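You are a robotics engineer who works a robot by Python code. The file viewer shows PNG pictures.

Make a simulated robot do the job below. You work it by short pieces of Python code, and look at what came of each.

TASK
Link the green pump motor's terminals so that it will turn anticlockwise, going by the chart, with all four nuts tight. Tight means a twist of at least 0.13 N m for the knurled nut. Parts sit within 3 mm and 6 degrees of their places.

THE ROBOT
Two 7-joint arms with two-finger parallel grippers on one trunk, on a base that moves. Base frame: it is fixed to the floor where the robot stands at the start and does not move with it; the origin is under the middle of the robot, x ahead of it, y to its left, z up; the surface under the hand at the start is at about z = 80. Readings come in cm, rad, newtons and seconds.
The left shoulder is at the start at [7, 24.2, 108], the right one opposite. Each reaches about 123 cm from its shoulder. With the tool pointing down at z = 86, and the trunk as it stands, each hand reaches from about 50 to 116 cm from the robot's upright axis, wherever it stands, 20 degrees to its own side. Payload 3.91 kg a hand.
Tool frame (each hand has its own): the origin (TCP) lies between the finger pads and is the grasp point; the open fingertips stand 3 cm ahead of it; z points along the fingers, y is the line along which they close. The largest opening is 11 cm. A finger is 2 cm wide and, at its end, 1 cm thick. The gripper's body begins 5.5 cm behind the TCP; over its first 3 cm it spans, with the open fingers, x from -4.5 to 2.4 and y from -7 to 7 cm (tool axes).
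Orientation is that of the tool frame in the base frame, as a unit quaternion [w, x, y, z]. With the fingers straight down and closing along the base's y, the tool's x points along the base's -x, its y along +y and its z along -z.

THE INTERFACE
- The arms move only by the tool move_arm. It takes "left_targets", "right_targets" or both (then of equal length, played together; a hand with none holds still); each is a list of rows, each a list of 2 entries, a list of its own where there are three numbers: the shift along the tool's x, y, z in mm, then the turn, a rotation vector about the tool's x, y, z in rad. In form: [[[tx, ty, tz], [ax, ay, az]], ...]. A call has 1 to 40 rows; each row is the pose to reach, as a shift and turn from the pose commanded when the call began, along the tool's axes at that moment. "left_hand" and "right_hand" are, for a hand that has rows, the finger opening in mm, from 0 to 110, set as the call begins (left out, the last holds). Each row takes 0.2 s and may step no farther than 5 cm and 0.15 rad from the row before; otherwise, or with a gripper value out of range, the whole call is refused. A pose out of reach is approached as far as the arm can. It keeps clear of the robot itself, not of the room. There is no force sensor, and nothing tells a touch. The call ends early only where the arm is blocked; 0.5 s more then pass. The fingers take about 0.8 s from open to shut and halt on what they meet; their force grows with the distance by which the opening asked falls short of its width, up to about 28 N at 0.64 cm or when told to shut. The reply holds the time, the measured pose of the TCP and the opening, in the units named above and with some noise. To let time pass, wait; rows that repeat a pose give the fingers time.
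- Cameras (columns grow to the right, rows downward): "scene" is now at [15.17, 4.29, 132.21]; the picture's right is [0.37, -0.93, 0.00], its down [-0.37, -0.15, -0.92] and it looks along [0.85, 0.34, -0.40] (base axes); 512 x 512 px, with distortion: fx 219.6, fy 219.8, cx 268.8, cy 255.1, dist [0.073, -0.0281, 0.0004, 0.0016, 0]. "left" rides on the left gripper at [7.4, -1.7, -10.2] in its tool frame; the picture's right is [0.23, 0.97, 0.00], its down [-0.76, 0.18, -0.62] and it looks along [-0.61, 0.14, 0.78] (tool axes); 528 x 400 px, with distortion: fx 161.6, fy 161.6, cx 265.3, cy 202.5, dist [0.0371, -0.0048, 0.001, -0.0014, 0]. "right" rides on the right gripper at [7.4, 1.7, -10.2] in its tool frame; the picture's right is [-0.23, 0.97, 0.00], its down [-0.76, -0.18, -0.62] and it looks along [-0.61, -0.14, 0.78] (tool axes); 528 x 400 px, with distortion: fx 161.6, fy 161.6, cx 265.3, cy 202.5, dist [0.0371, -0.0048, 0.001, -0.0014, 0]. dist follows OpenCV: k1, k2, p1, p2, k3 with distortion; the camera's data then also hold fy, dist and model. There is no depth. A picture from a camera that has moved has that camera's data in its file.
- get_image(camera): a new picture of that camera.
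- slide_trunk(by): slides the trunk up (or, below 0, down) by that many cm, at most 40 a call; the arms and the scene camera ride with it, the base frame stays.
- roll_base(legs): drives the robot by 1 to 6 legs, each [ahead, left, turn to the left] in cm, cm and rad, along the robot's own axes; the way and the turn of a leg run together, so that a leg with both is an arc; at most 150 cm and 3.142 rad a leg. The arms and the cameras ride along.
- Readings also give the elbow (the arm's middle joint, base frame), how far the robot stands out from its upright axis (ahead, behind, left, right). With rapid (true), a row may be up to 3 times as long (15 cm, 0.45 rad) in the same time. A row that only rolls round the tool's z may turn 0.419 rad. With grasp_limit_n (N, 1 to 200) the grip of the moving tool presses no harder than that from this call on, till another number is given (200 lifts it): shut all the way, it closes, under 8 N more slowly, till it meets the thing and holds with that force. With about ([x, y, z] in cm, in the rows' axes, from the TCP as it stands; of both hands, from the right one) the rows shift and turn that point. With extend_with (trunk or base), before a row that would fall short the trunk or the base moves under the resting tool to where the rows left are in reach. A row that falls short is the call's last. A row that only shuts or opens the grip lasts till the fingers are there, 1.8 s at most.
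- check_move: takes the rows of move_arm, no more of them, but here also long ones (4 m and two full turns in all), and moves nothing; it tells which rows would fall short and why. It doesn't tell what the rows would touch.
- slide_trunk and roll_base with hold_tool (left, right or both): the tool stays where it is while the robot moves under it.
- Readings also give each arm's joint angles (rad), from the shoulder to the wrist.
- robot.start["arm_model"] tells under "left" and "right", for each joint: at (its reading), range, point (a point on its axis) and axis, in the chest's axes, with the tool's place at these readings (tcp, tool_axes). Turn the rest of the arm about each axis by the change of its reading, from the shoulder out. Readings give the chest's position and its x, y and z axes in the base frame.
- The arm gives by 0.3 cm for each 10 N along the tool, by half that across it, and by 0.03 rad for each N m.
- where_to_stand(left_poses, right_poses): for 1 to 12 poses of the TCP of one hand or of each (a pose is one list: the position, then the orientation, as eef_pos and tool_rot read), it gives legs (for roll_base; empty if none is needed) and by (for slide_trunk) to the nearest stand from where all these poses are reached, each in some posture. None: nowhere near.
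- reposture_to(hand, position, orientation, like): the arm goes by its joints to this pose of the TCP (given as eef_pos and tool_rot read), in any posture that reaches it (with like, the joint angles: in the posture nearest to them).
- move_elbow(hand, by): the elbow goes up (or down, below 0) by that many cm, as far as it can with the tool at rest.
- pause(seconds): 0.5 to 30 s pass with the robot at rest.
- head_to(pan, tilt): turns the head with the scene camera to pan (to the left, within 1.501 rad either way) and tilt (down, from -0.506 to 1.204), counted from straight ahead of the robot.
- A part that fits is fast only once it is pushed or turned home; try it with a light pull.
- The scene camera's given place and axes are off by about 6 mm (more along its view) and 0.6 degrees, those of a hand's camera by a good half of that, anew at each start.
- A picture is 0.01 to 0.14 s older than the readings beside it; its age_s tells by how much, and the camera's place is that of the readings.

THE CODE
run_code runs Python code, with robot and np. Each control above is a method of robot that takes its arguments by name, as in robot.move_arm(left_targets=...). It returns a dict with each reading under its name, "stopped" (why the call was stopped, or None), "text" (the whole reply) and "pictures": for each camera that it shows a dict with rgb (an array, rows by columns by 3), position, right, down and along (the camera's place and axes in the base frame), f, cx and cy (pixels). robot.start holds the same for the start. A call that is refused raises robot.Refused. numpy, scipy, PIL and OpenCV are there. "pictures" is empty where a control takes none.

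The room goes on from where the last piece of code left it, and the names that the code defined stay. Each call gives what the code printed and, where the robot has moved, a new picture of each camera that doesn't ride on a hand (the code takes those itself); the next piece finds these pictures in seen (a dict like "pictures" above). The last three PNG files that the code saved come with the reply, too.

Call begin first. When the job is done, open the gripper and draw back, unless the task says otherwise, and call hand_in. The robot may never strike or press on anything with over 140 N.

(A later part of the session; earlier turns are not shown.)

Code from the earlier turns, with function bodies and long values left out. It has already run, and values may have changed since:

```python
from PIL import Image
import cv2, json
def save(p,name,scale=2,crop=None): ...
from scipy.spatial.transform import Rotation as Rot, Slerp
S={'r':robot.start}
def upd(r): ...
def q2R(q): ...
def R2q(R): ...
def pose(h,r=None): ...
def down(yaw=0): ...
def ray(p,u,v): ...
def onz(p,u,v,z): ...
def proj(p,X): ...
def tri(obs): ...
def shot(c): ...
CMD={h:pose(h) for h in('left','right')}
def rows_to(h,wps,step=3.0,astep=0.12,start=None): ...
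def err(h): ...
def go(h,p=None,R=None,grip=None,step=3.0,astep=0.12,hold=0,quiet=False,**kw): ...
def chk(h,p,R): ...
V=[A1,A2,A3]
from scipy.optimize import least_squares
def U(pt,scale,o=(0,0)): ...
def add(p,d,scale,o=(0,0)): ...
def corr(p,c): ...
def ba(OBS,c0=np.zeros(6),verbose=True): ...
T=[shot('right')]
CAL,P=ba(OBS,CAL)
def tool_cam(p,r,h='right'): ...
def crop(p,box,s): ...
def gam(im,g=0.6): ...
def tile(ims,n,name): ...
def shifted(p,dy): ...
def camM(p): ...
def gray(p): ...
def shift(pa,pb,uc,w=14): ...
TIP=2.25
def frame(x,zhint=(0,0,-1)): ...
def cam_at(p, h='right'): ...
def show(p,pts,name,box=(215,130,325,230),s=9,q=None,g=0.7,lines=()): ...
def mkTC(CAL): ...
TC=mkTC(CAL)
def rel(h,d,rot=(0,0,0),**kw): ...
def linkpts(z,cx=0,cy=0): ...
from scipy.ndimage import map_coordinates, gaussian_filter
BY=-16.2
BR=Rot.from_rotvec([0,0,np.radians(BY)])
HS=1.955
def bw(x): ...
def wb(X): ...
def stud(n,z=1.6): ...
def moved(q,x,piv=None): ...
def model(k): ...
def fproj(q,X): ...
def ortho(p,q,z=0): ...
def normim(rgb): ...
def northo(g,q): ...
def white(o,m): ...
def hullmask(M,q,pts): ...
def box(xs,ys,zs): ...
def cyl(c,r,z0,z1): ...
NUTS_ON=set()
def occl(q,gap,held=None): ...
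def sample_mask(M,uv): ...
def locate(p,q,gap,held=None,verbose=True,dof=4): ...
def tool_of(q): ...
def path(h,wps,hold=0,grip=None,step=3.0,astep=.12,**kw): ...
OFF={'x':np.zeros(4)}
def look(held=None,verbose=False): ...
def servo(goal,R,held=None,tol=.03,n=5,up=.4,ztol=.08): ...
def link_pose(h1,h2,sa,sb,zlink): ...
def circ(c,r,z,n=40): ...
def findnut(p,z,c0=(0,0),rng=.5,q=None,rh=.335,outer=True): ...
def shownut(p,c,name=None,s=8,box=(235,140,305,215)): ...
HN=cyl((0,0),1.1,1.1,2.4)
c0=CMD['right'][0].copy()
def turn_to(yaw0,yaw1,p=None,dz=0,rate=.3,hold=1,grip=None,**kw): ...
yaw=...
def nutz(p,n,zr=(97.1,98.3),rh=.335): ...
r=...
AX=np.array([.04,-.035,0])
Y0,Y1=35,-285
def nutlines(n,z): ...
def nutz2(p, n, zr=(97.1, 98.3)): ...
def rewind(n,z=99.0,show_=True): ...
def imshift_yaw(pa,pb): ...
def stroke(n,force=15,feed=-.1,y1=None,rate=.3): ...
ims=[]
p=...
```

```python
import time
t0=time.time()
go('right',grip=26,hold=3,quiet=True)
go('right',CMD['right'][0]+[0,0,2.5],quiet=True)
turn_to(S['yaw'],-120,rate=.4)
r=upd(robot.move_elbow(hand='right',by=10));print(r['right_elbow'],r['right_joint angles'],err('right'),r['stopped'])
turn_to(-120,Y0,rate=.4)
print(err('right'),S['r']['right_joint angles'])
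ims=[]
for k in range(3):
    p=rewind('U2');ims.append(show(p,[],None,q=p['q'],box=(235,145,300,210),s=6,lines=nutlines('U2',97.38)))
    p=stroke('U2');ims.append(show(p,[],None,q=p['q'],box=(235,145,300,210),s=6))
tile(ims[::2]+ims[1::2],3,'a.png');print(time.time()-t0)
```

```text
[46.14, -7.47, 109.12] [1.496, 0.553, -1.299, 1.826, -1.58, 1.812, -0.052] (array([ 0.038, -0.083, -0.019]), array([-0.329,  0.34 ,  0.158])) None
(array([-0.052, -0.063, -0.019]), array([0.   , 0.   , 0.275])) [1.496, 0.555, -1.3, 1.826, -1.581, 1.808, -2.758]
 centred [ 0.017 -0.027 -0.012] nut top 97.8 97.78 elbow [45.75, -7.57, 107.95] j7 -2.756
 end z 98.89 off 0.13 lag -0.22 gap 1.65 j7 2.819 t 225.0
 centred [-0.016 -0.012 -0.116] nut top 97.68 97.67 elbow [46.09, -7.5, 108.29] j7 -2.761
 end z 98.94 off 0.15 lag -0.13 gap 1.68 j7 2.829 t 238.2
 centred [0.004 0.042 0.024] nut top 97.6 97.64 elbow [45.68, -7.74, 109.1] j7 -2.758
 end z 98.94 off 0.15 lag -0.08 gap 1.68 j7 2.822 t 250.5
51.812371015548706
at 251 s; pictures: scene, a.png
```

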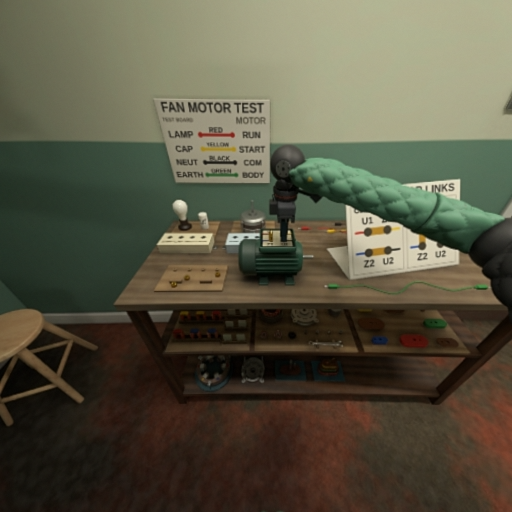

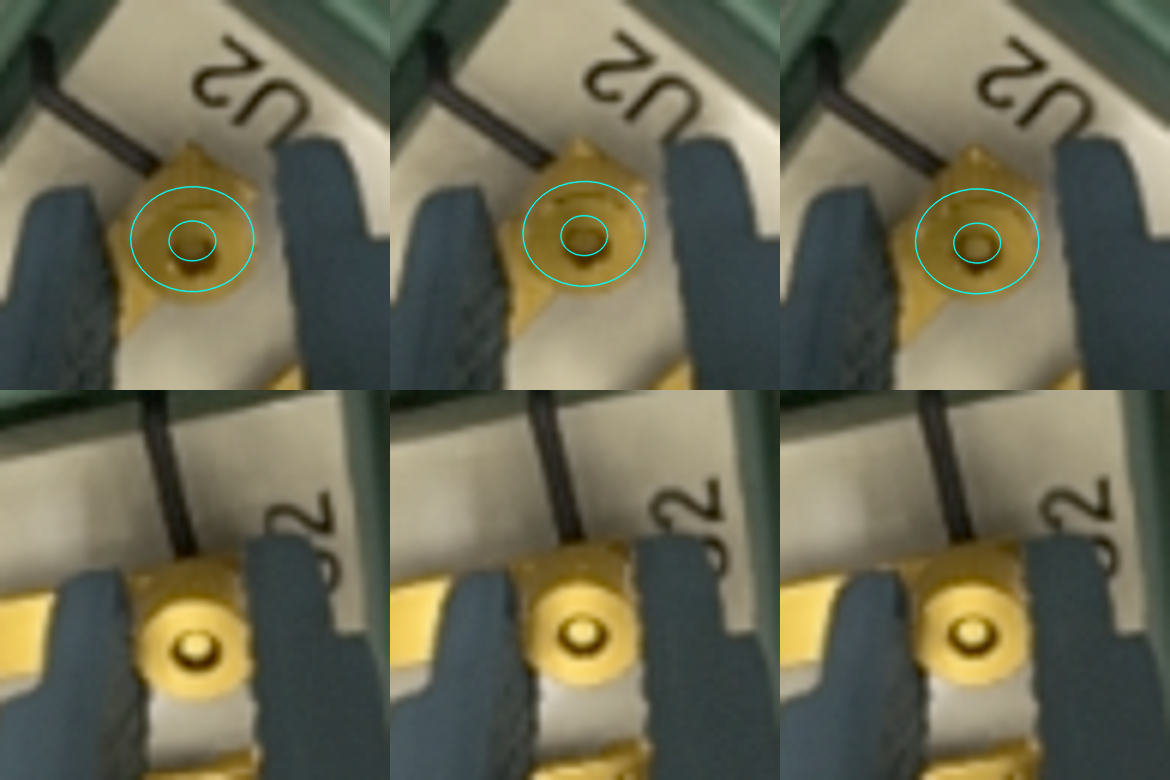

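```python
def yaw_between(pa,pb):
    # precise camera motion between two near-identical pictures, from the whole static background
    ga=cv2.GaussianBlur(gray(pa),(0,0),1);gb=cv2.GaussianBlur(gray(pb),(0,0),1)
    M=np.ones((400,528),np.uint8)
    hullmask(M,TC,box((-1.6,1.6),(-3.4,3.4),(2.6,-5.5)))
    cv2.fillConvexPoly(M,np.array([[0,300],[150,240],[400,210],[527,215],[527,399],[0,399]],np.int32),0)
    pts=cv2.goodFeaturesToTrack(ga,300,0.01,6,mask=M*255,blockSize=5)
    a8=np.clip(ga,0,255).astype(np.uint8);b8=np.clip(gb*ga[M>0].mean()/gb[M>0].mean(),0,255).astype(np.uint8)
    nx,st,_=cv2.calcOpticalFlowPyrLK(a8,b8,pts,None,winSize=(15,15),maxLevel=2,criteria=(3,50,.001))
    a=pts[st[:,0]>0,0];b=nx[st[:,0]>0,0];q=pa['q']
    X=[];ok=[]
    for u,v in a:
        x=onz(q,u,v,95.8);w=wb(x)
        if max(abs(w[0]),abs(w[1]))>5.3:
            x=onz(q,u,v,81.2);w=wb(x)
            good=(w[0]>-11.5) and (abs(w[0])>12 or abs(w[1])>28) and np.linalg.norm(w)<60 and w[1]>-18
        else: good=True
        X.append(x);ok.append(good)
    X=np.array(X)[ok];b=b[ok];tp=tool_of(q)[0]
    s=least_squares(lambda x:np.r_[(fproj(moved(q,x*1e-2,tp),X)-b).ravel(),x[:3]*.003,x[4:]*.3],np.zeros(6),loss='soft_l1',f_scale=.1)
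    x=s.x*1e-2
    return np.degrees(x[3]),x[:3],len(X)
def spring(pa):
    j0=S['r']['right_joint angles'][6]
    r=go('right',grip=26,hold=4,quiet=True);pb=shot('right')
    d,t,n=yaw_between(pa,pb)
    print(' spring deg',round(-d,3),'= N m',round(np.radians(-d)/.03,3),t,n,'dj7',round(r['right_joint angles'][6]-j0,3))
    return pb
ims=[]
spring(p)
for k in range(2):
    p=rewind('U2');ims.append(show(p,[],None,q=p['q'],box=(235,145,300,210),s=8,lines=nutlines('U2',97.38)))
    p=stroke('U2');ims.append(show(p,[],None,q=p['q'],box=(235,145,300,210),s=8));spring(p)
tile(ims,2,'a.png')
```

```text
spring deg 0.058 = N m 0.034 [ 0.002 -0.017 -0.034] 55 dj7 0.0
 centred [-0.024  0.    -0.017] nut top 97.62 97.65 elbow [45.82, -7.62, 108.37] j7 -2.756
 end z 98.89 off 0.11 lag 0.02 gap 1.64 j7 2.817 t 264.5
 spring deg -0.031 = N m -0.018 [ 0.002 -0.008 -0.02 ] 60 dj7 0.0
 centred [ 0.02  -0.028 -0.055] nut top 97.64 97.68 elbow [45.7, -7.81, 108.96] j7 -2.758
 end z 98.94 off 0.15 lag 0.09 gap 1.66 j7 2.822 t 276.3
 spring deg 0.044 = N m 0.026 [ 0.     0.    -0.021] 60 dj7 0.0
at 278 s; pictures: scene, a.png
```

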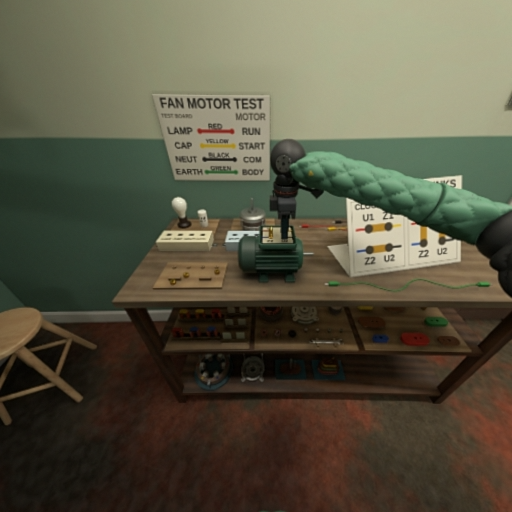

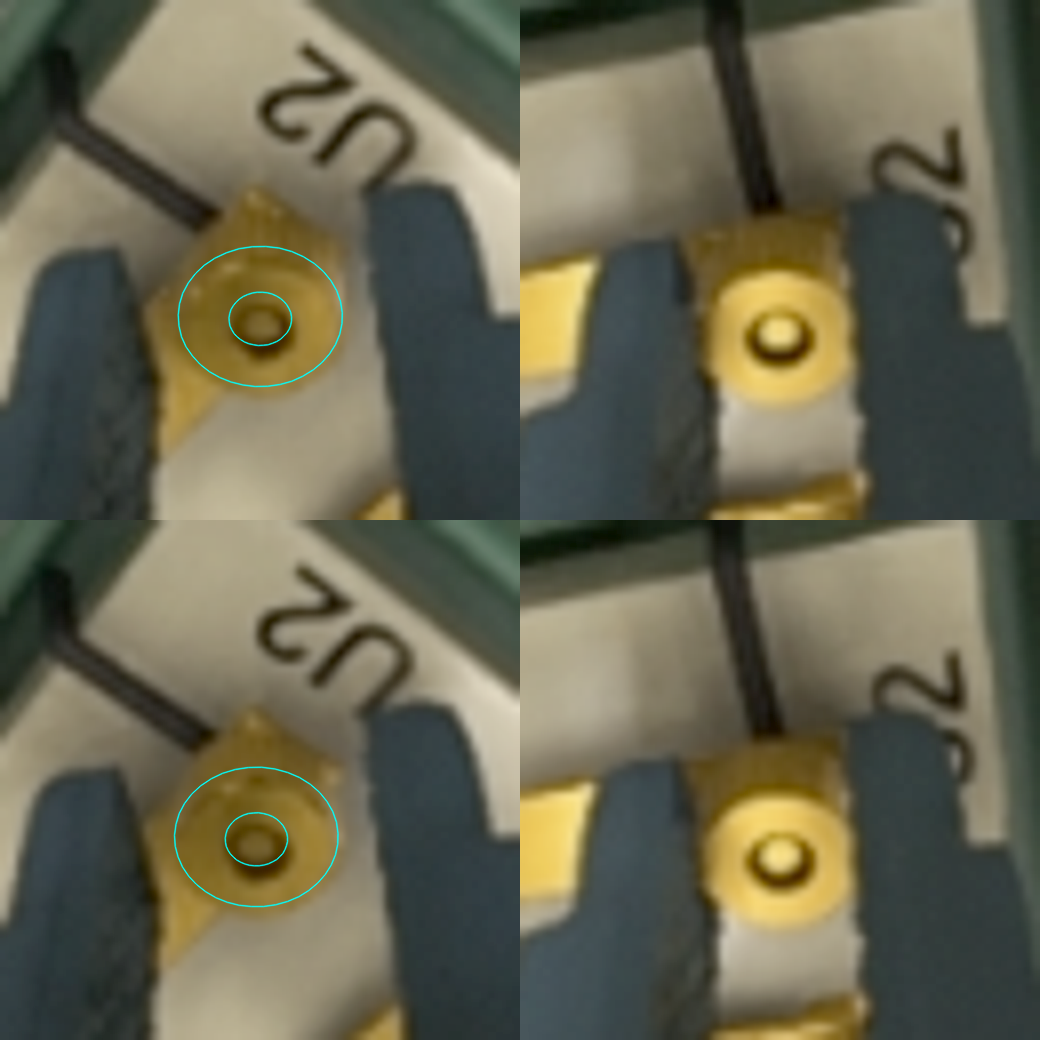

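```python
go('right',CMD['right'][0]+[0,0,6],quiet=True,step=1.5)
turn_to(S['yaw'],BY,rate=.4,grip=100)
def side_pose(campos,yaw,pitch):
    R=down(yaw)*Rot.from_rotvec([0,-np.radians(90-pitch),0])
    return np.array(campos)-R.apply(TC['position']),R
u=BR.apply([1,0,0]);v=BR.apply([0,1,0])
cp=stud('U2')-8.5*u+0.8*v;cp[2]=98.6
sp,sR=side_pose(cp,BY,15);print(sp,sR.as_matrix())
print(chk('right',sp+[0,0,5]-3*u,sR))
```

```text
[ 79.27   29.636 103.009] [[-0.249  0.279  0.928]
 [ 0.072  0.96  -0.269]
 [-0.966  0.    -0.259]]
every row is in reach
at 282 s; pictures: scene
```

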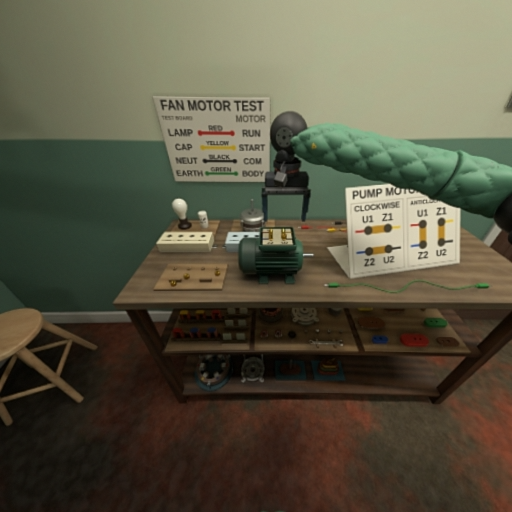

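```python
r=go('right',sp+[0,0,5]-3*u,sR,hold=2,astep=.1)
print(r['right_elbow'],r['right_joint angles'])
p=shot('right');save(p,'a.png',2)
```

```text
right t 285.3 pos [ 76.42  30.43 108.04] err [ 0.031 -0.043  0.031] [ 0.107 -0.004  0.203] gap 9.98 j7 -1.538
[41.35, -11.75, 114.23] [1.651, 0.674, -1.604, 2.248, -2.826, 1.583, -1.538]
at 285 s; pictures: scene, a.png
```

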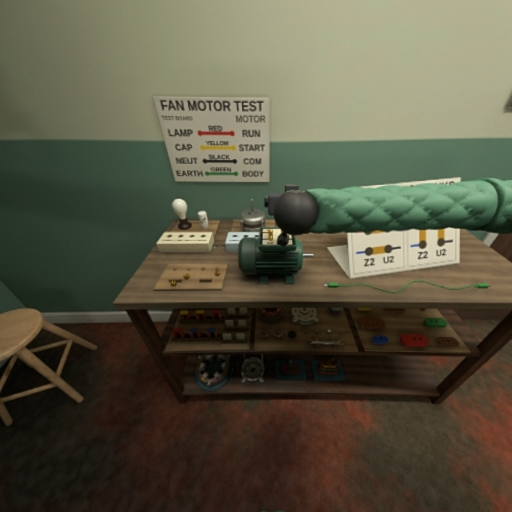

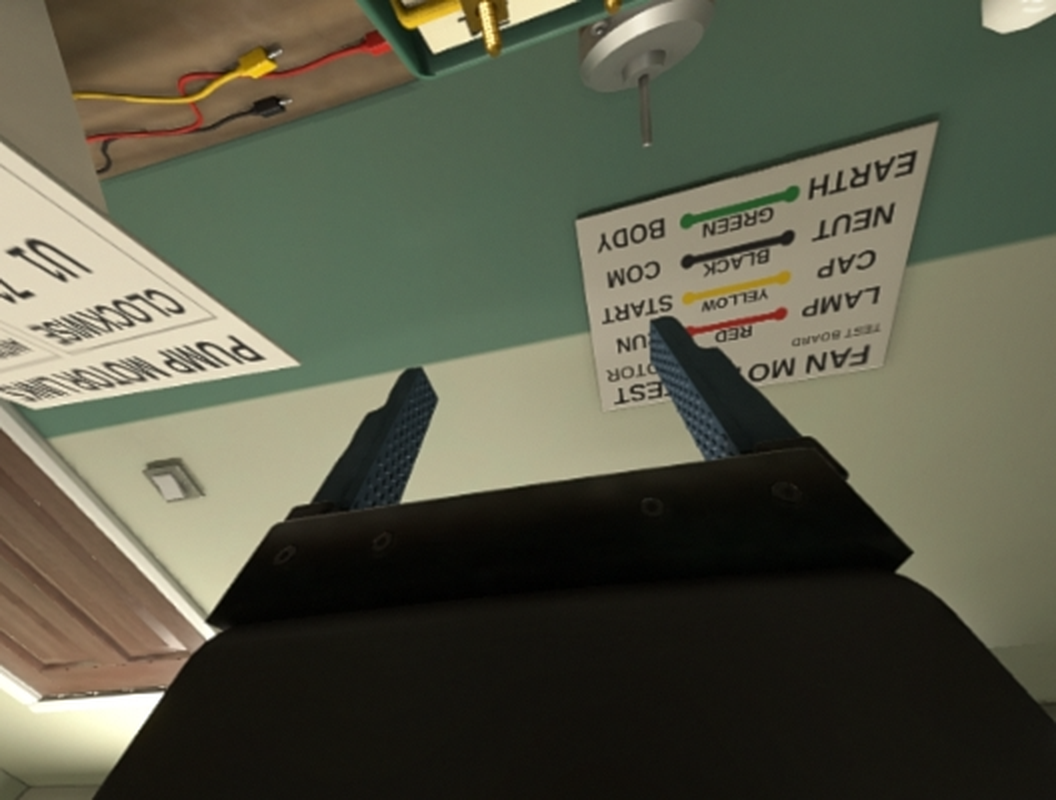

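```python
cp=stud('U2')-9*u+0.8*v;cp[2]=98.3
sp,sR=side_pose(cp,BY,21);print(sp)
r=go('right',sp+[0,0,2],sR,step=1.5)
r=go('right',sp,sR,hold=3,step=1)
p=shot('right');SV=[p]
def level(p,q,target,w=9,h=4,n=1200,name=None):
    # upright virtual view centred on target
    o=q['position'];f=np.array(target)-o;D=np.linalg.norm(f);f/=D;rt=np.cross(f,[0,0,1]);rt/=np.linalg.norm(rt);up=np.cross(rt,f)
    m=int(n*h/w);a,b=np.meshgrid(np.linspace(-w/2,w/2,n),np.linspace(h/2,-h/2,m))
    X=np.array(target)+a.reshape(-1,1)*rt+b.reshape(-1,1)*up
    uv=fproj(q,X).astype(np.float32).reshape(m,n,2)
    im=gam(Image.fromarray(cv2.remap(p['rgb'],uv[...,0],uv[...,1],cv2.INTER_CUBIC)),.75)
    if name: im.save(name)
    return im
level(p,corr(p,CAL),bw([-HS,0,1.1]),name='a.png');save(p,'b.png',2)
```

```text
[ 79.171  29.665 101.459]
right t 286.6 pos [ 79.14  29.66 103.45] err [-0.031 -0.005 -0.009] [-0.231 -0.306  0.023] gap 9.98 j7 -1.548
right t 287.6 pos [ 79.04  29.64 101.4 ] err [-0.131 -0.025 -0.059] [-0.231 -0.306  0.023] gap 9.98 j7 -1.532
at 288 s; pictures: scene, a.png, b.png
```

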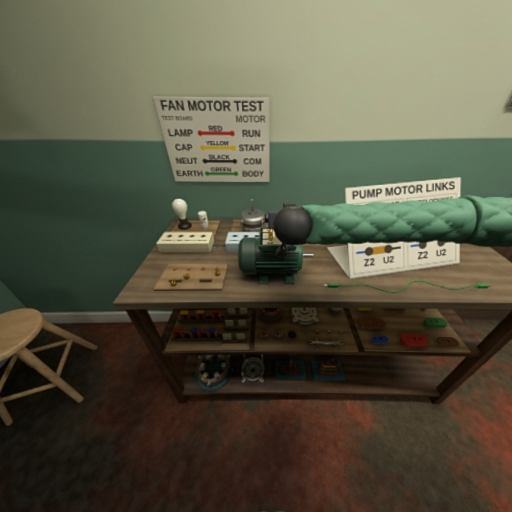

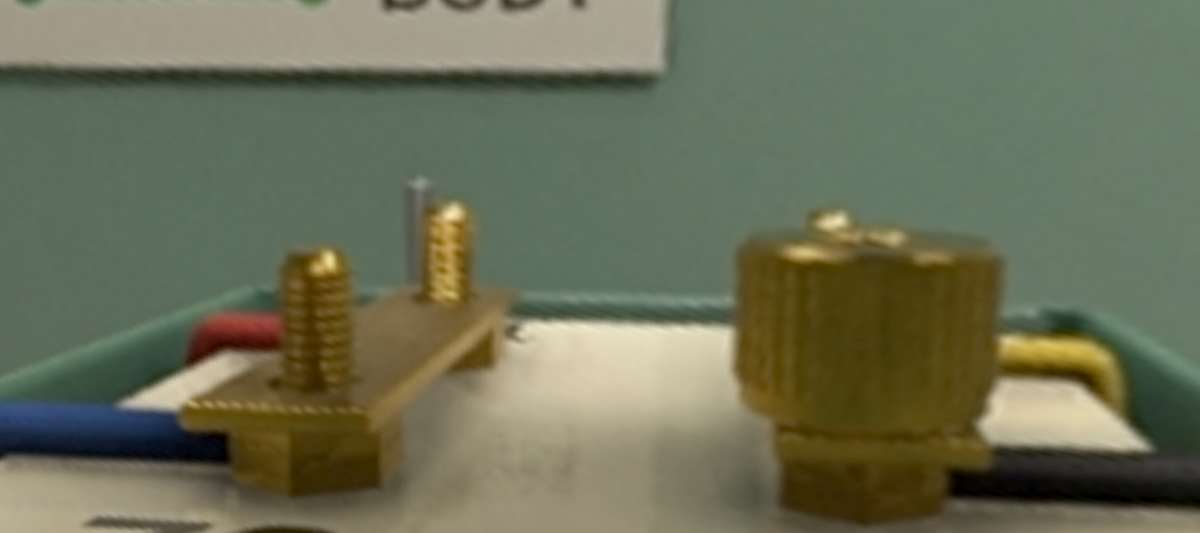

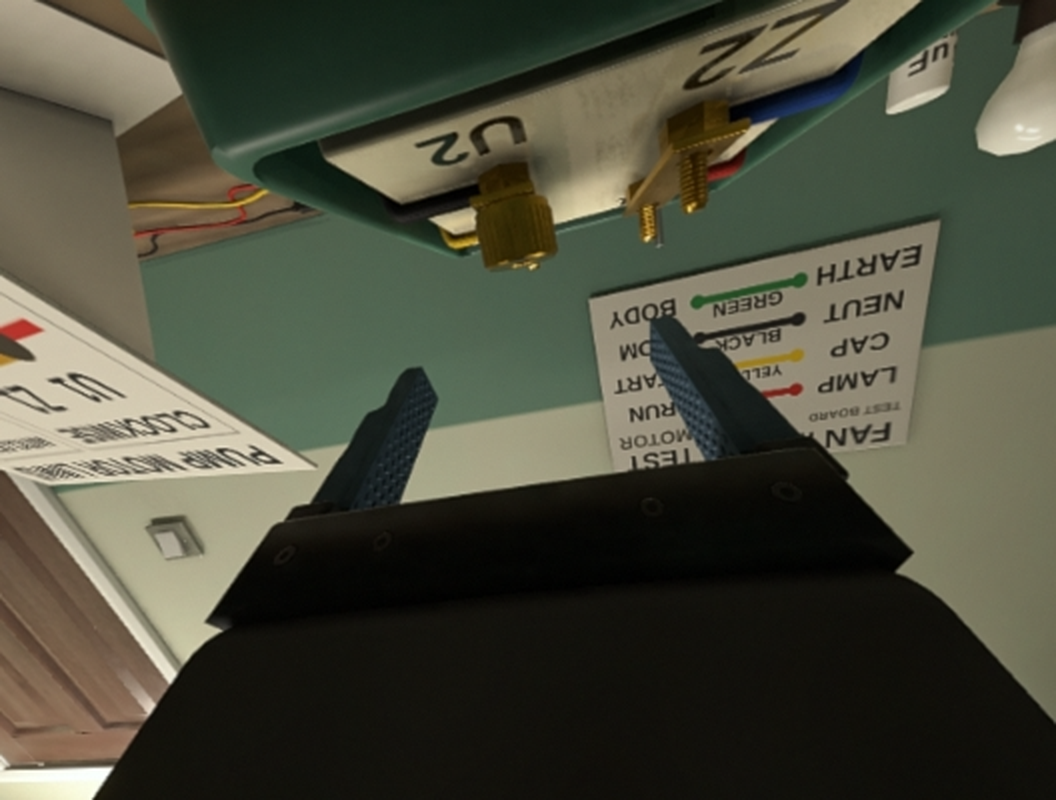

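```python
cp=stud('U2')-9*u+2.3*v;cp[2]=96.9
sp2,sR2=side_pose(cp,BY,18);print(sp2)
r=go('right',[sp2[0],sp2[1],sp[2]+.3],sR2,step=1)
r=go('right',sp2,sR2,hold=3,step=.7)
p=shot('right');SV.append(p)
level(p,corr(p,CAL),bw([-HS,0,1.0]),name='a.png',w=7.5,h=3.5)
```

```text
[ 79.414  31.156 100.689]
right t 288.5 pos [ 79.47  31.11 101.84] err [ 0.056 -0.046  0.081] [-0.108  0.012 -0.078] gap 9.98 j7 -1.504
right t 289.6 pos [ 79.62  31.08 100.59] err [ 0.206 -0.076 -0.099] [-0.108  0.012 -0.078] gap 9.98 j7 -1.45
at 290 s; pictures: scene, a.png
```

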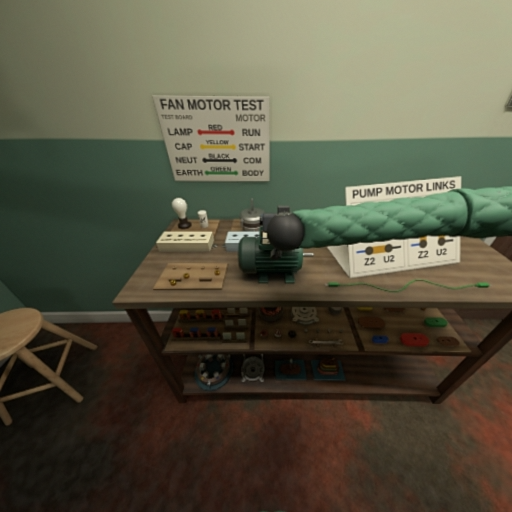

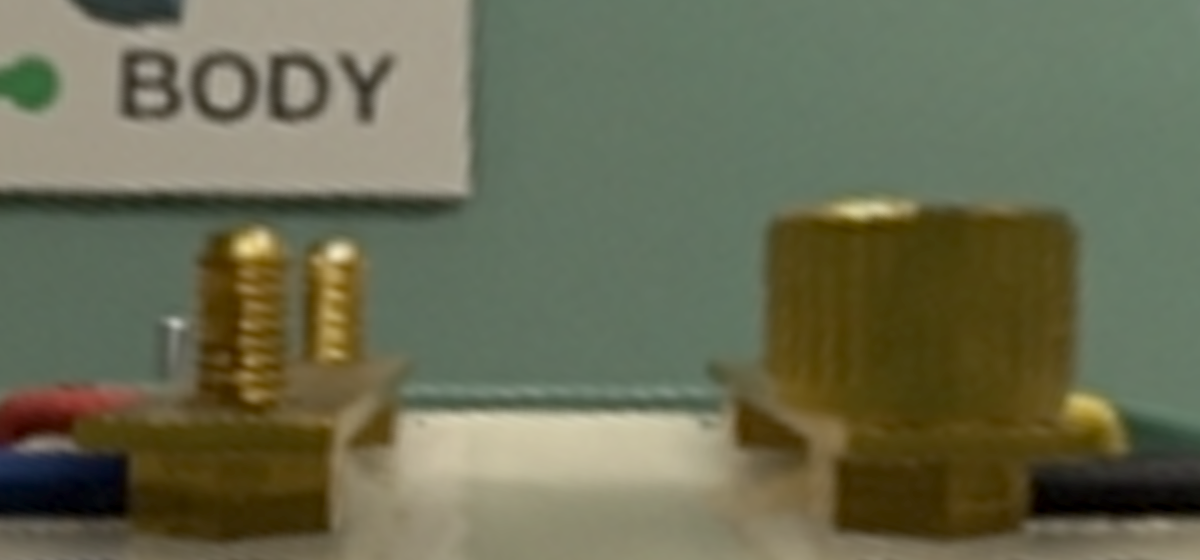

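```python
r=go('right',sp2+[0,0,3],sR2,step=1,quiet=True)
r=go('right',sp2+[0,0,7]-2*u,sR2,step=2,quiet=True)
s=stud('U2')
r=go('right',[s[0],s[1],106],down(BY),astep=.1);S['yaw']=BY
print(r['right_elbow'],r['right_joint angles'])
r=go('right',grip=26,hold=4,quiet=True)
turn_to(BY,Y0,p=[s[0],s[1],101],rate=.2)
p=rewind('U2',z=99.1)
r=go('right',grip=0,hold=5,grasp_limit_n=200)
pa,tp0,_=look(HN);c0=CMD['right'][0].copy()
for dz in (.2,.4,.6,.75):
    r=go('right',c0-[0,0,dz],hold=2,quiet=True);pb=shot('right')
    print('cmd down',dz,'moved',yaw_between(pa,pb)[1],'read',err('right')[0],r['chest position'])
r=go('right',c0,hold=2);pb=shot('right');print(yaw_between(pa,pb)[1])
```

```text
right t 294.8 pos [ 76.35  31.27 105.9 ] err [-0.057 -0.058 -0.1  ] [-0.081  0.243 -0.012] gap 9.98 j7 -1.871
[45.58, -8.12, 116.97] [1.686, 0.569, -1.443, 1.803, -1.435, 1.73, -1.871]
Traceback (most recent call last):
  File "code53", line 8, in <module>
    turn_to(BY,Y0,p=[s[0],s[1],101],rate=.2)
    ~~~~~~~^^^^^^^^^^^^^^^^^^^^^^^^^^^^^^^^^
  File "code43", line 6, in turn_to
    r=path('right',wps,hold=hold,astep=1,grip=grip,**kw);S['yaw']=yaw1;return r
  File "code27", line 6, in path
    r=upd(robot.move_arm(**a,**kw));CMD[h]=end
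          ~~~~~~~~~~~~~~^^^^^^^^^^
Refused: row 1 steps farther than a row can; nothing moved
at 299 s; pictures: scene
```

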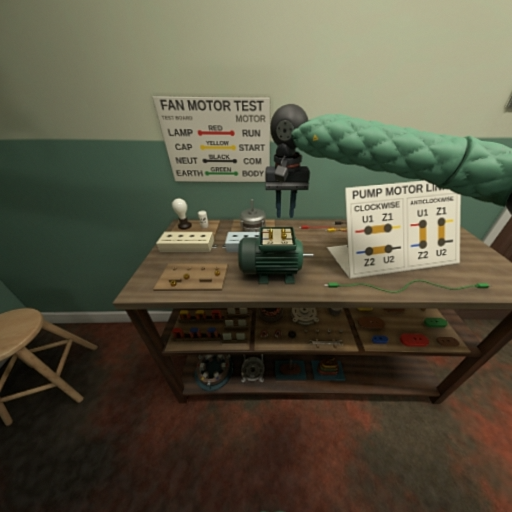

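```python
r=go('right',[s[0],s[1],101],down(Y0),hold=1);S['yaw']=Y0
p=rewind('U2',z=99.1)
r=go('right',grip=0,hold=5,grasp_limit_n=200)
pa,tp0,_=look(HN);c0=CMD['right'][0].copy()
for dz in (.2,.4,.6,.75):
    r=go('right',c0-[0,0,dz],hold=2,quiet=True);pb=shot('right')
    print('cmd down',dz,'moved',yaw_between(pa,pb)[1],'read',err('right')[0],r['chest position'])
r=go('right',c0,hold=2);pb=shot('right');print(yaw_between(pa,pb)[1])
```

```text
right t 300.7 pos [ 76.46  31.26 100.97] err [ 0.053 -0.068 -0.03 ] [-0.069  0.219  0.275] gap 2.56 j7 -2.765
 centred [0.014 0.043 0.023] nut top 97.58 97.6 elbow [45.26, -8.55, 112.81] j7 -2.763
right t 306.8 pos [76.43 31.23 98.94] err [ 0.014 -0.096 -0.007] [-0.103  0.328  0.166] gap 1.63 j7 -2.765
cmd down 0.2 moved [-0.002 -0.     0.002] read [ 0.014 -0.096  0.193] [6.88, 54.88, 111.27]
cmd down 0.4 moved [-0.003  0.     0.003] read [ 0.014 -0.096  0.393] [7.01, 54.93, 111.31]
cmd down 0.6 moved [ 0.001 -0.001 -0.   ] read [ 0.014 -0.106  0.593] [6.83, 54.92, 111.31]
cmd down 0.75 moved [ 0.018  0.007 -0.075] read [0.134 0.044 0.653] [6.83, 54.93, 111.3]
right t 310.3 pos [76.55 31.38 98.84] err [ 0.134  0.054 -0.107] [-0.138  0.437  0.166] gap 1.63 j7 -2.765
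[ 0.018  0.011 -0.077]
at 310 s; pictures: scene
```

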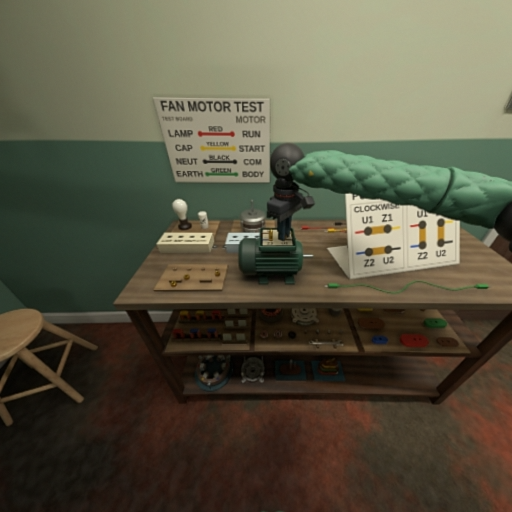

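```python
p=rewind('U2',z=98.9)
for k in range(3):
    p=stroke('U2',force=200,feed=0,y1=S['yaw']-80,rate=.12)
    spring(p)
```

```text
centred [ 0.014  0.004 -0.017] nut top 97.66 97.69 elbow [45.27, -8.46, 112.78] j7 -2.763
 end z 98.94 off 0.15 lag 0.15 gap 1.66 j7 -1.368 t 316.4
 spring deg 0.085 = N m 0.049 [-0.061 -0.014  0.003] 95 dj7 0.001
 end z 98.86 off 0.07 lag 0.25 gap 1.62 j7 0.023 t 322.2
 spring deg 0.533 = N m 0.31 [ 0.011 -0.006  0.052] 68 dj7 0.008
 end z 98.88 off 0.09 lag -0.16 gap 1.64 j7 1.424 t 328.1
 spring deg 0.142 = N m 0.083 [-0.036 -0.103 -0.031] 97 dj7 0.002
at 329 s; pictures: scene
```

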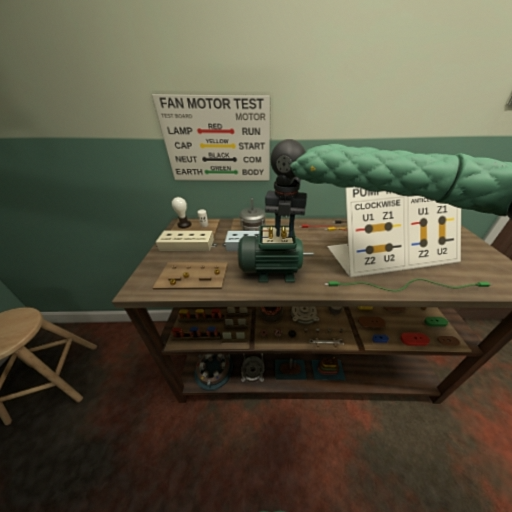

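```python
turn_to(S['yaw'],-175,rate=.3)
def centre(n,z):
    gR=down(S['yaw']);gp=stud(n);gp[2]=z;gp=gp-gR.apply(AX)
    for i in range(4):
        p,tp,tR=look(None);e=gp-tp
        if np.linalg.norm(e[:2])<.05 and abs(e[2])<.08 or i==3:break
        c=CMD['right'][0]+e*.85;path('right',[(c+[0,0,.3],gR),(c,gR)],hold=2,step=1)
    return p,e
p,e=centre('U2',98.9);print(e)
j0=S['r']['right_joint angles'][6]
r=go('right',grip=0,hold=5,grasp_limit_n=200,quiet=True)
y0=S['yaw'];seq=[]
pa,_,_=look(HN);cum=-yaw_between(p,pa)[0];print('close',cum)
seq.append(pa)
for k in range(1,19):
    r=turn_to(S['yaw'],y0-2.5*k,hold=1)
    pb,tp,tR=look(HN);cum+=-yaw_between(pa,pb)[0];pa=pb;seq.append(pb)
    print(k,'lag flow',round(2.5*k-cum,2),'lag j7',round(2.5*k-np.degrees(r['right_joint angles'][6]-j0),2),'gap',r['right_finger_gap'])
spring(pb)
def unroll(p,n,z0=96.55,z1=97.45):
    q=p['q'];s=stud(n);y=np.degrees(np.arctan2(*(tool_of(q)[1].apply([1,0,0])[[1,0]])))
    a=np.radians(np.linspace(y-60,y+60,480));zs=np.linspace(z0,z1,30)
    A,Z=np.meshgrid(a,zs);X=np.c_[s[0]+.9*np.cos(A.ravel()),s[1]+.9*np.sin(A.ravel()),Z.ravel()]
    uv=fproj(q,X).astype(np.float32).reshape(*A.shape,2)
    g=cv2.remap(gray(p),uv[...,0],uv[...,1],cv2.INTER_CUBIC).mean(0)
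    return g-gaussian_filter(g,25)
Kn=np.array([unroll(p,'U2') for p in seq])
Image.fromarray(np.clip(128+Kn*12,0,255).astype(np.uint8)).resize((960,19*30),Image.NEAREST).save('a.png')
tile([show(p,[],None,q=p['q'],box=(248,160,288,205),s=7) for p in seq[:8]],4,'b.png')
```

```text
[ 0.012 -0.03   0.016]
close 0.012337174623995105
1 lag flow 0.27 lag j7 0.09 gap 1.64
2 lag flow 0.32 lag j7 0.07 gap 1.63
3 lag flow 0.5 lag j7 0.17 gap 1.63
4 lag flow 0.46 lag j7 0.2 gap 1.64
5 lag flow 0.64 lag j7 0.35 gap 1.64
6 lag flow 0.9 lag j7 0.56 gap 1.63
7 lag flow 1.09 lag j7 0.88 gap 1.63
8 lag flow 0.7 lag j7 0.29 gap 1.64
9 lag flow 0.66 lag j7 0.27 gap 1.65
10 lag flow 0.68 lag j7 0.48 gap 1.65
11 lag flow 0.63 lag j7 0.4 gap 1.65
12 lag flow 0.56 lag j7 0.49 gap 1.65
13 lag flow 0.59 lag j7 0.59 gap 1.62
14 lag flow 0.54 lag j7 0.28 gap 1.61
15 lag flow 0.33 lag j7 0.26 gap 1.61
16 lag flow 0.4 lag j7 0.47 gap 1.6
17 lag flow 0.42 lag j7 0.39 gap 1.6
18 lag flow 0.46 lag j7 0.6 gap 1.62
 spring deg 0.591 = N m 0.344 [ 0.013  0.004 -0.057] 135 dj7 0.011
at 344 s; pictures: scene, a.png, b.png
```

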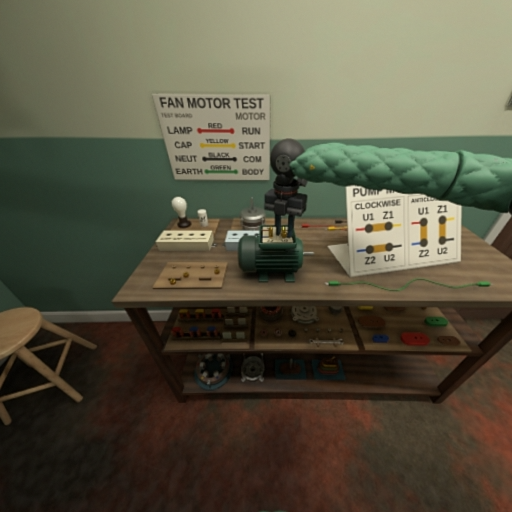

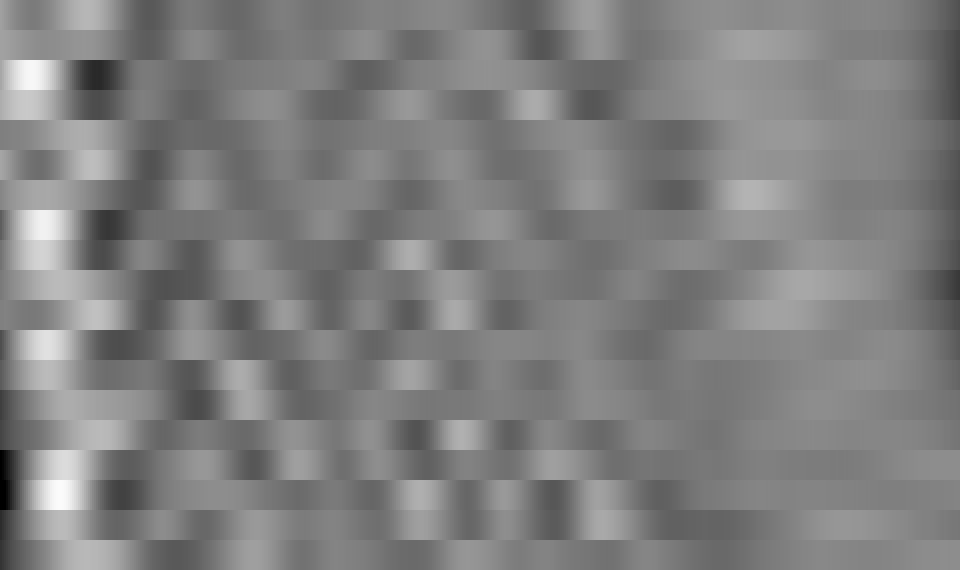

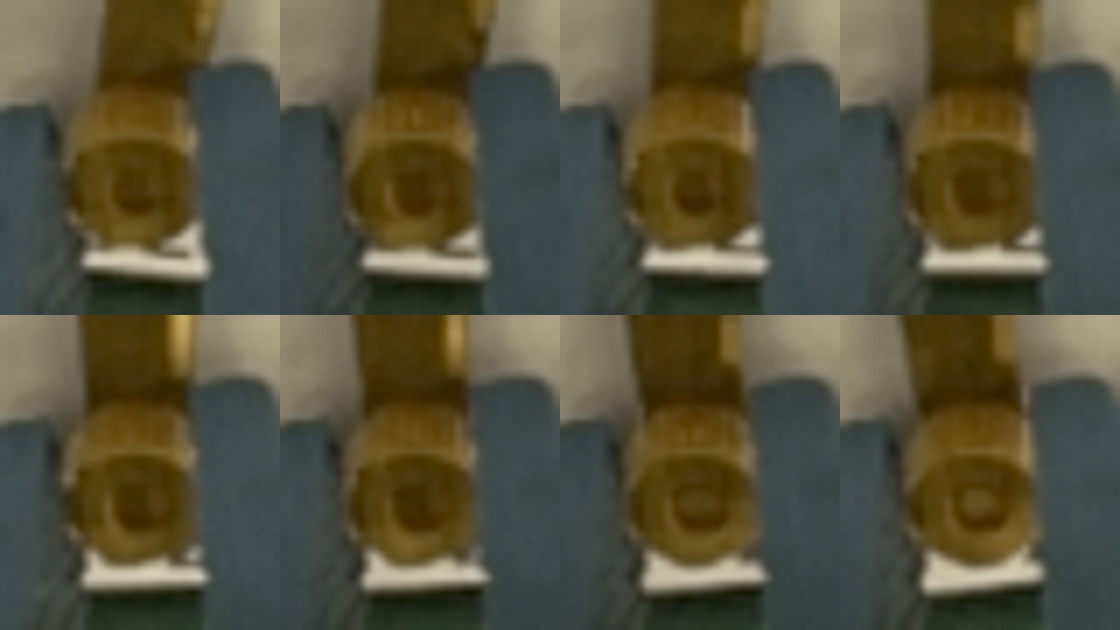

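```python
go('right',CMD['right'][0]+[0,0,5.5],step=1.5)
n3,n2,n4=P['n3'],P['n2'],P['n4']
Vc=[corr(p,CAL) for p in V]
def tr(*a): return tri([(Vc[i],*U(pt,4,o)) for i,pt,o in a])
r2=[tr((1,(507,260),(150,40)),(4,(334,355),(130,40))),tr((1,(515,293),(150,40)),(4,(365,360),(130,40))),tr((1,(690,213),(150,40)),(4,(353,153),(130,40))),tr((1,(692,250),(150,40)),(4,(390,165),(130,40)))]
for X,e in r2: print(X,e,'rel n2',BR.inv().apply(X-n2),'rel n3',BR.inv().apply(X-n3))
for pt in((105,353),(255,315),(267,355),(120,392)): print('ridge1 rel n4',BR.inv().apply(onz(Vc[1],*U(pt,4,(150,40)),82.3)-n4))
print('p1 rel n4',BR.inv().apply(P['p1']-n4))
# motor's fan end
X,e=tri([(Vc[0],305/2,375/2),(corr(T[0],CAL),*U((955,250),4,(130,40)))]);print(X,e,wb(X),wb(n4))
print([wb(onz(corr(T[0],CAL),*U(pt,4,(130,40)),88.5)) for pt in((955,250),(950,180),(945,340))])
```

```text
right t 344.8 pos [ 76.4   31.55 104.34] err [0.001 0.15  0.067] [ 0.039  0.108 -0.093] gap 2.61 j7 1.684
[81.59  64.991 82.573] [0.034, 0.034] rel n2 [ 1.13  -2.14  -0.069] rel n3 [-2.131  1.022 -0.072]
[82.273 64.865 82.418] [0.035, 0.035] rel n2 [ 1.821 -2.071 -0.224] rel n3 [-1.44   1.092 -0.227]
[82.689 68.761 82.537] [0.0, 0.0] rel n2 [ 1.134  1.787 -0.105] rel n3 [-2.127  4.949 -0.108]
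[83.385 68.612 82.461] [0.022, 0.022] rel n2 [ 1.844  1.838 -0.181] rel n3 [-1.417  5.001 -0.184]
ridge1 rel n4 [-3.836  1.275 -0.242]
ridge1 rel n4 [-3.873  5.141 -0.242]
ridge1 rel n4 [-3.006  5.06  -0.242]
ridge1 rel n4 [-2.946  1.128 -0.242]
p1 rel n4 [ 2.887  0.724 -0.353]
[81.119 46.216 89.358] [0.55, 0.55] [-1.584 13.656 -6.442] [ -2.645  20.756 -13.258]
[array([-0.826, 14.241, -7.3  ]), array([-2.85 , 13.738, -7.3  ]), array([ 2.028, 14.404, -7.3  ])]
at 345 s; pictures: scene
```

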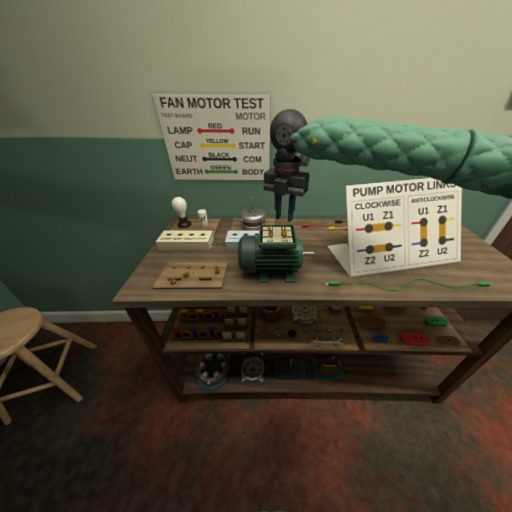

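```python
NH=1.15
def hover_nut(n,yaw,gap=27,tx=AX[0]):
    go('right',[CMD['right'][0][0],CMD['right'][0][1],105],quiet=True,grip=gap)
    turn_to(S['yaw'],yaw,rate=.4,hold=0)
    go('right',[n[0],n[1],105],quiet=True)
    go('right',[n[0],n[1],88],quiet=True,step=2.5)
    go('right',[n[0],n[1],85.2],quiet=True,hold=2,step=1.5)
    for i in range(3):
        p=shot('right');z=85.3-81.45-NH;c,sc=findnut(p,z);print(' hover',c,sc)
        d=c-[tx,AX[1],z]
        if np.linalg.norm(d)<.06:break
        rel('right',d*.9,hold=2,quiet=True)
    return p,c
def touch_nut(tx=AX[0]):
    c=CMD['right'][0].copy();c[2]=83.85;go('right',c,step=.4,hold=1,quiet=True)
    c[2]=83.6;go('right',c,hold=1,quiet=True)
    p=shot('right');c,sc=findnut(p,TIP-NH);print(' touch',c,sc,p['position'][2]-10.18,pose('right')[0][2])
    return p,c
def grab_nut(z=TIP-NH):
    r=go('right',grip=0,hold=6,grasp_limit_n=20,quiet=True)
    r=rel('right',[0,0,-3],step=.75,hold=1)
    p=shot('right');c,sc=findnut(p,z,rng=.3);print(' held',c,sc)
    return p,c
p,c=hover_nut(n3,-35);a=shownut(p,c)
p,c=touch_nut();tile([a,shownut(p,c)],2,'a.png')
```

```text
hover [ 0.05 -0.15  2.7 ] 7.3225226
 hover [ 0.13 -0.04  2.7 ] 7.120472
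 hover [-0.02 -0.01  2.7 ] 6.970389
 touch [0.12 0.06 1.1 ] 6.838419 83.81 83.8
at 357 s; pictures: scene, a.png
```

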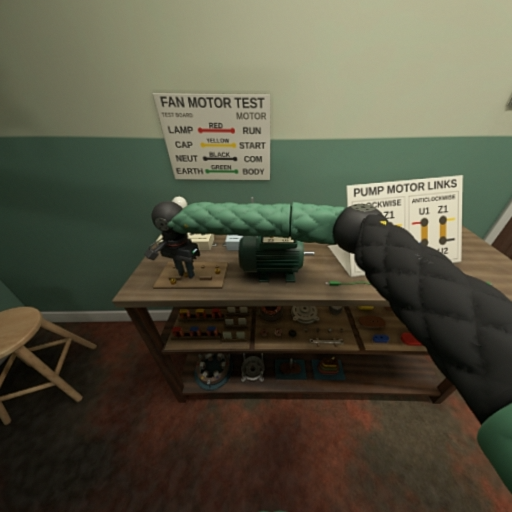

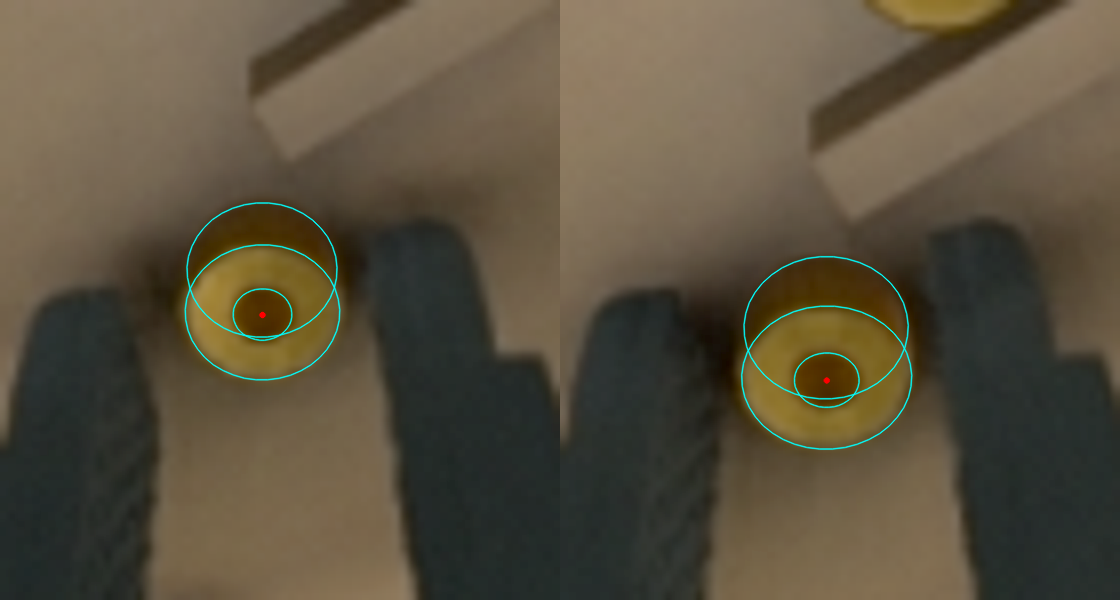

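```python
def to_stud(n,c):
    go('right',[CMD['right'][0][0],CMD['right'][0][1],105],quiet=True)
    s=stud(n)
    go('right',[s[0],s[1],105],quiet=True)
    turn_to(S['yaw'],Y0,rate=.3,hold=0)
    go('right',[s[0],s[1],100.6],quiet=True,step=1.5,hold=2)
    gR=down(Y0);gp=stud(n);gp[2]=97.45+c[2]+NH+.25;gp=gp-gR.apply([c[0],c[1],0])
    p,tp,tR=servo(gp,gR,HN)
    ims=[];z0=OFF['x'][2]
    for k in range(7):
        r=go('right',CMD['right'][0]+[0,0,-.18],hold=1,quiet=True)
        p,tp,tR=look(HN);print(round(CMD['right'][0][2],2),tp-gp,'nut bottom',(tp[2]-c[2]-NH).round(2),'off',(OFF['x'][2]-z0).round(2))
        ims.append(show(p,[],None,q=p['q'],box=(235,145,300,210),s=6))
        if OFF['x'][2]-z0>.17:break
    tile(ims[-6:],3,'a.png');return p
p,c=grab_nut();shownut(p,c,'b.png')
assert 1.5<S['r']['right_finger_gap']<1.85
p=to_stud('Z1',c)
```

```text
right t 360.3 pos [83.37 63.32 86.7 ] err [ 0.098 -0.045  0.1  ] [-0.144 -0.075  0.087] gap 1.68 j7 -1.361
 held [ 0.11 -0.02  1.1 ] 5.9516253
 servo err [ 0.217  0.038 -0.626] yaw -0.05
 servo err [ 0.032  0.086 -0.066] yaw -0.06
 servo err [-0.046 -0.073 -0.048] yaw -0.03
 servo err [-0.042  0.008 -0.038] yaw -0.06
 servo err [-0.     0.014 -0.021] yaw -0.07
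99.67 [ 0.02  -0.009 -0.155] nut bottom 97.54 off 0.0
99.49 [ 0.035 -0.016 -0.317] nut bottom 97.38 off 0.02
99.31 [ 0.046 -0.014 -0.468] nut bottom 97.23 off 0.05
99.13 [-0.031  0.009 -0.622] nut bottom 97.08 off 0.08
98.95 [-0.012  0.014 -0.77 ] nut bottom 96.93 off 0.11
98.77 [-0.011  0.013 -0.77 ] nut bottom 96.93 off 0.29
at 374 s; pictures: scene, b.png, a.png
```

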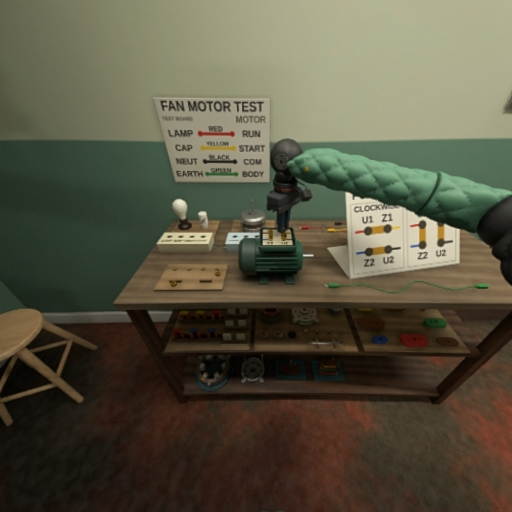

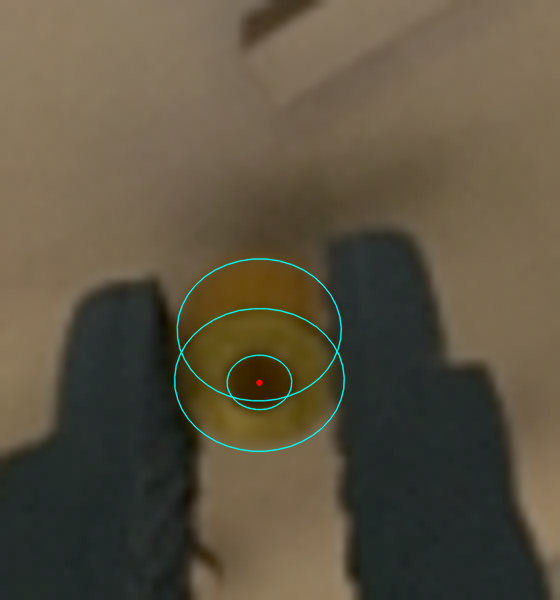

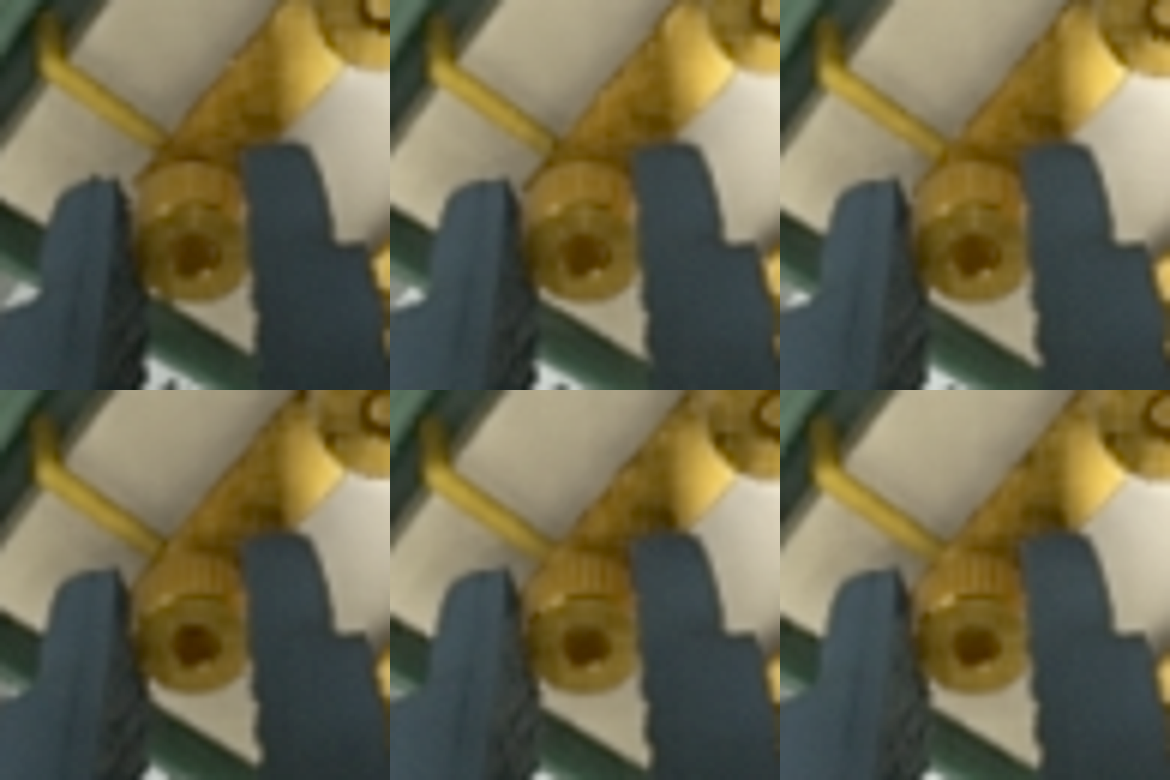

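```python
def first_stroke(n):
    r=turn_to(S['yaw'],Y1,dz=-.03,rate=.2,hold=2)
    p,tp,tR=look(HN);print('after stroke z',tp[2].round(2),'off',OFF['x'][2].round(2),'gap',r['right_finger_gap'],nutz(p,n))
    c=CMD['right'][0].copy();c[2]=tp[2]-.11+.25
    go('right',c,hold=2,quiet=True);p2=shot('right');d=yaw_between(p,p2)[1];print('pull: moved',d)
    c[2]-=.25;go('right',c,hold=1,quiet=True)
    tile([show(x,[],None,q=p['q'],box=(235,145,300,210),s=8) for x in(p,p2)],2,'a.png')
    return d[2]<.08
NUTS_ON.add('Z1')
print(first_stroke('Z1'))
```

```text
after stroke z 99.0 off 0.26 gap 1.63 [10.95 98.08  0.03]
pull: moved [ 0.002 -0.003  0.004]
True
at 382 s; pictures: scene, a.png
```

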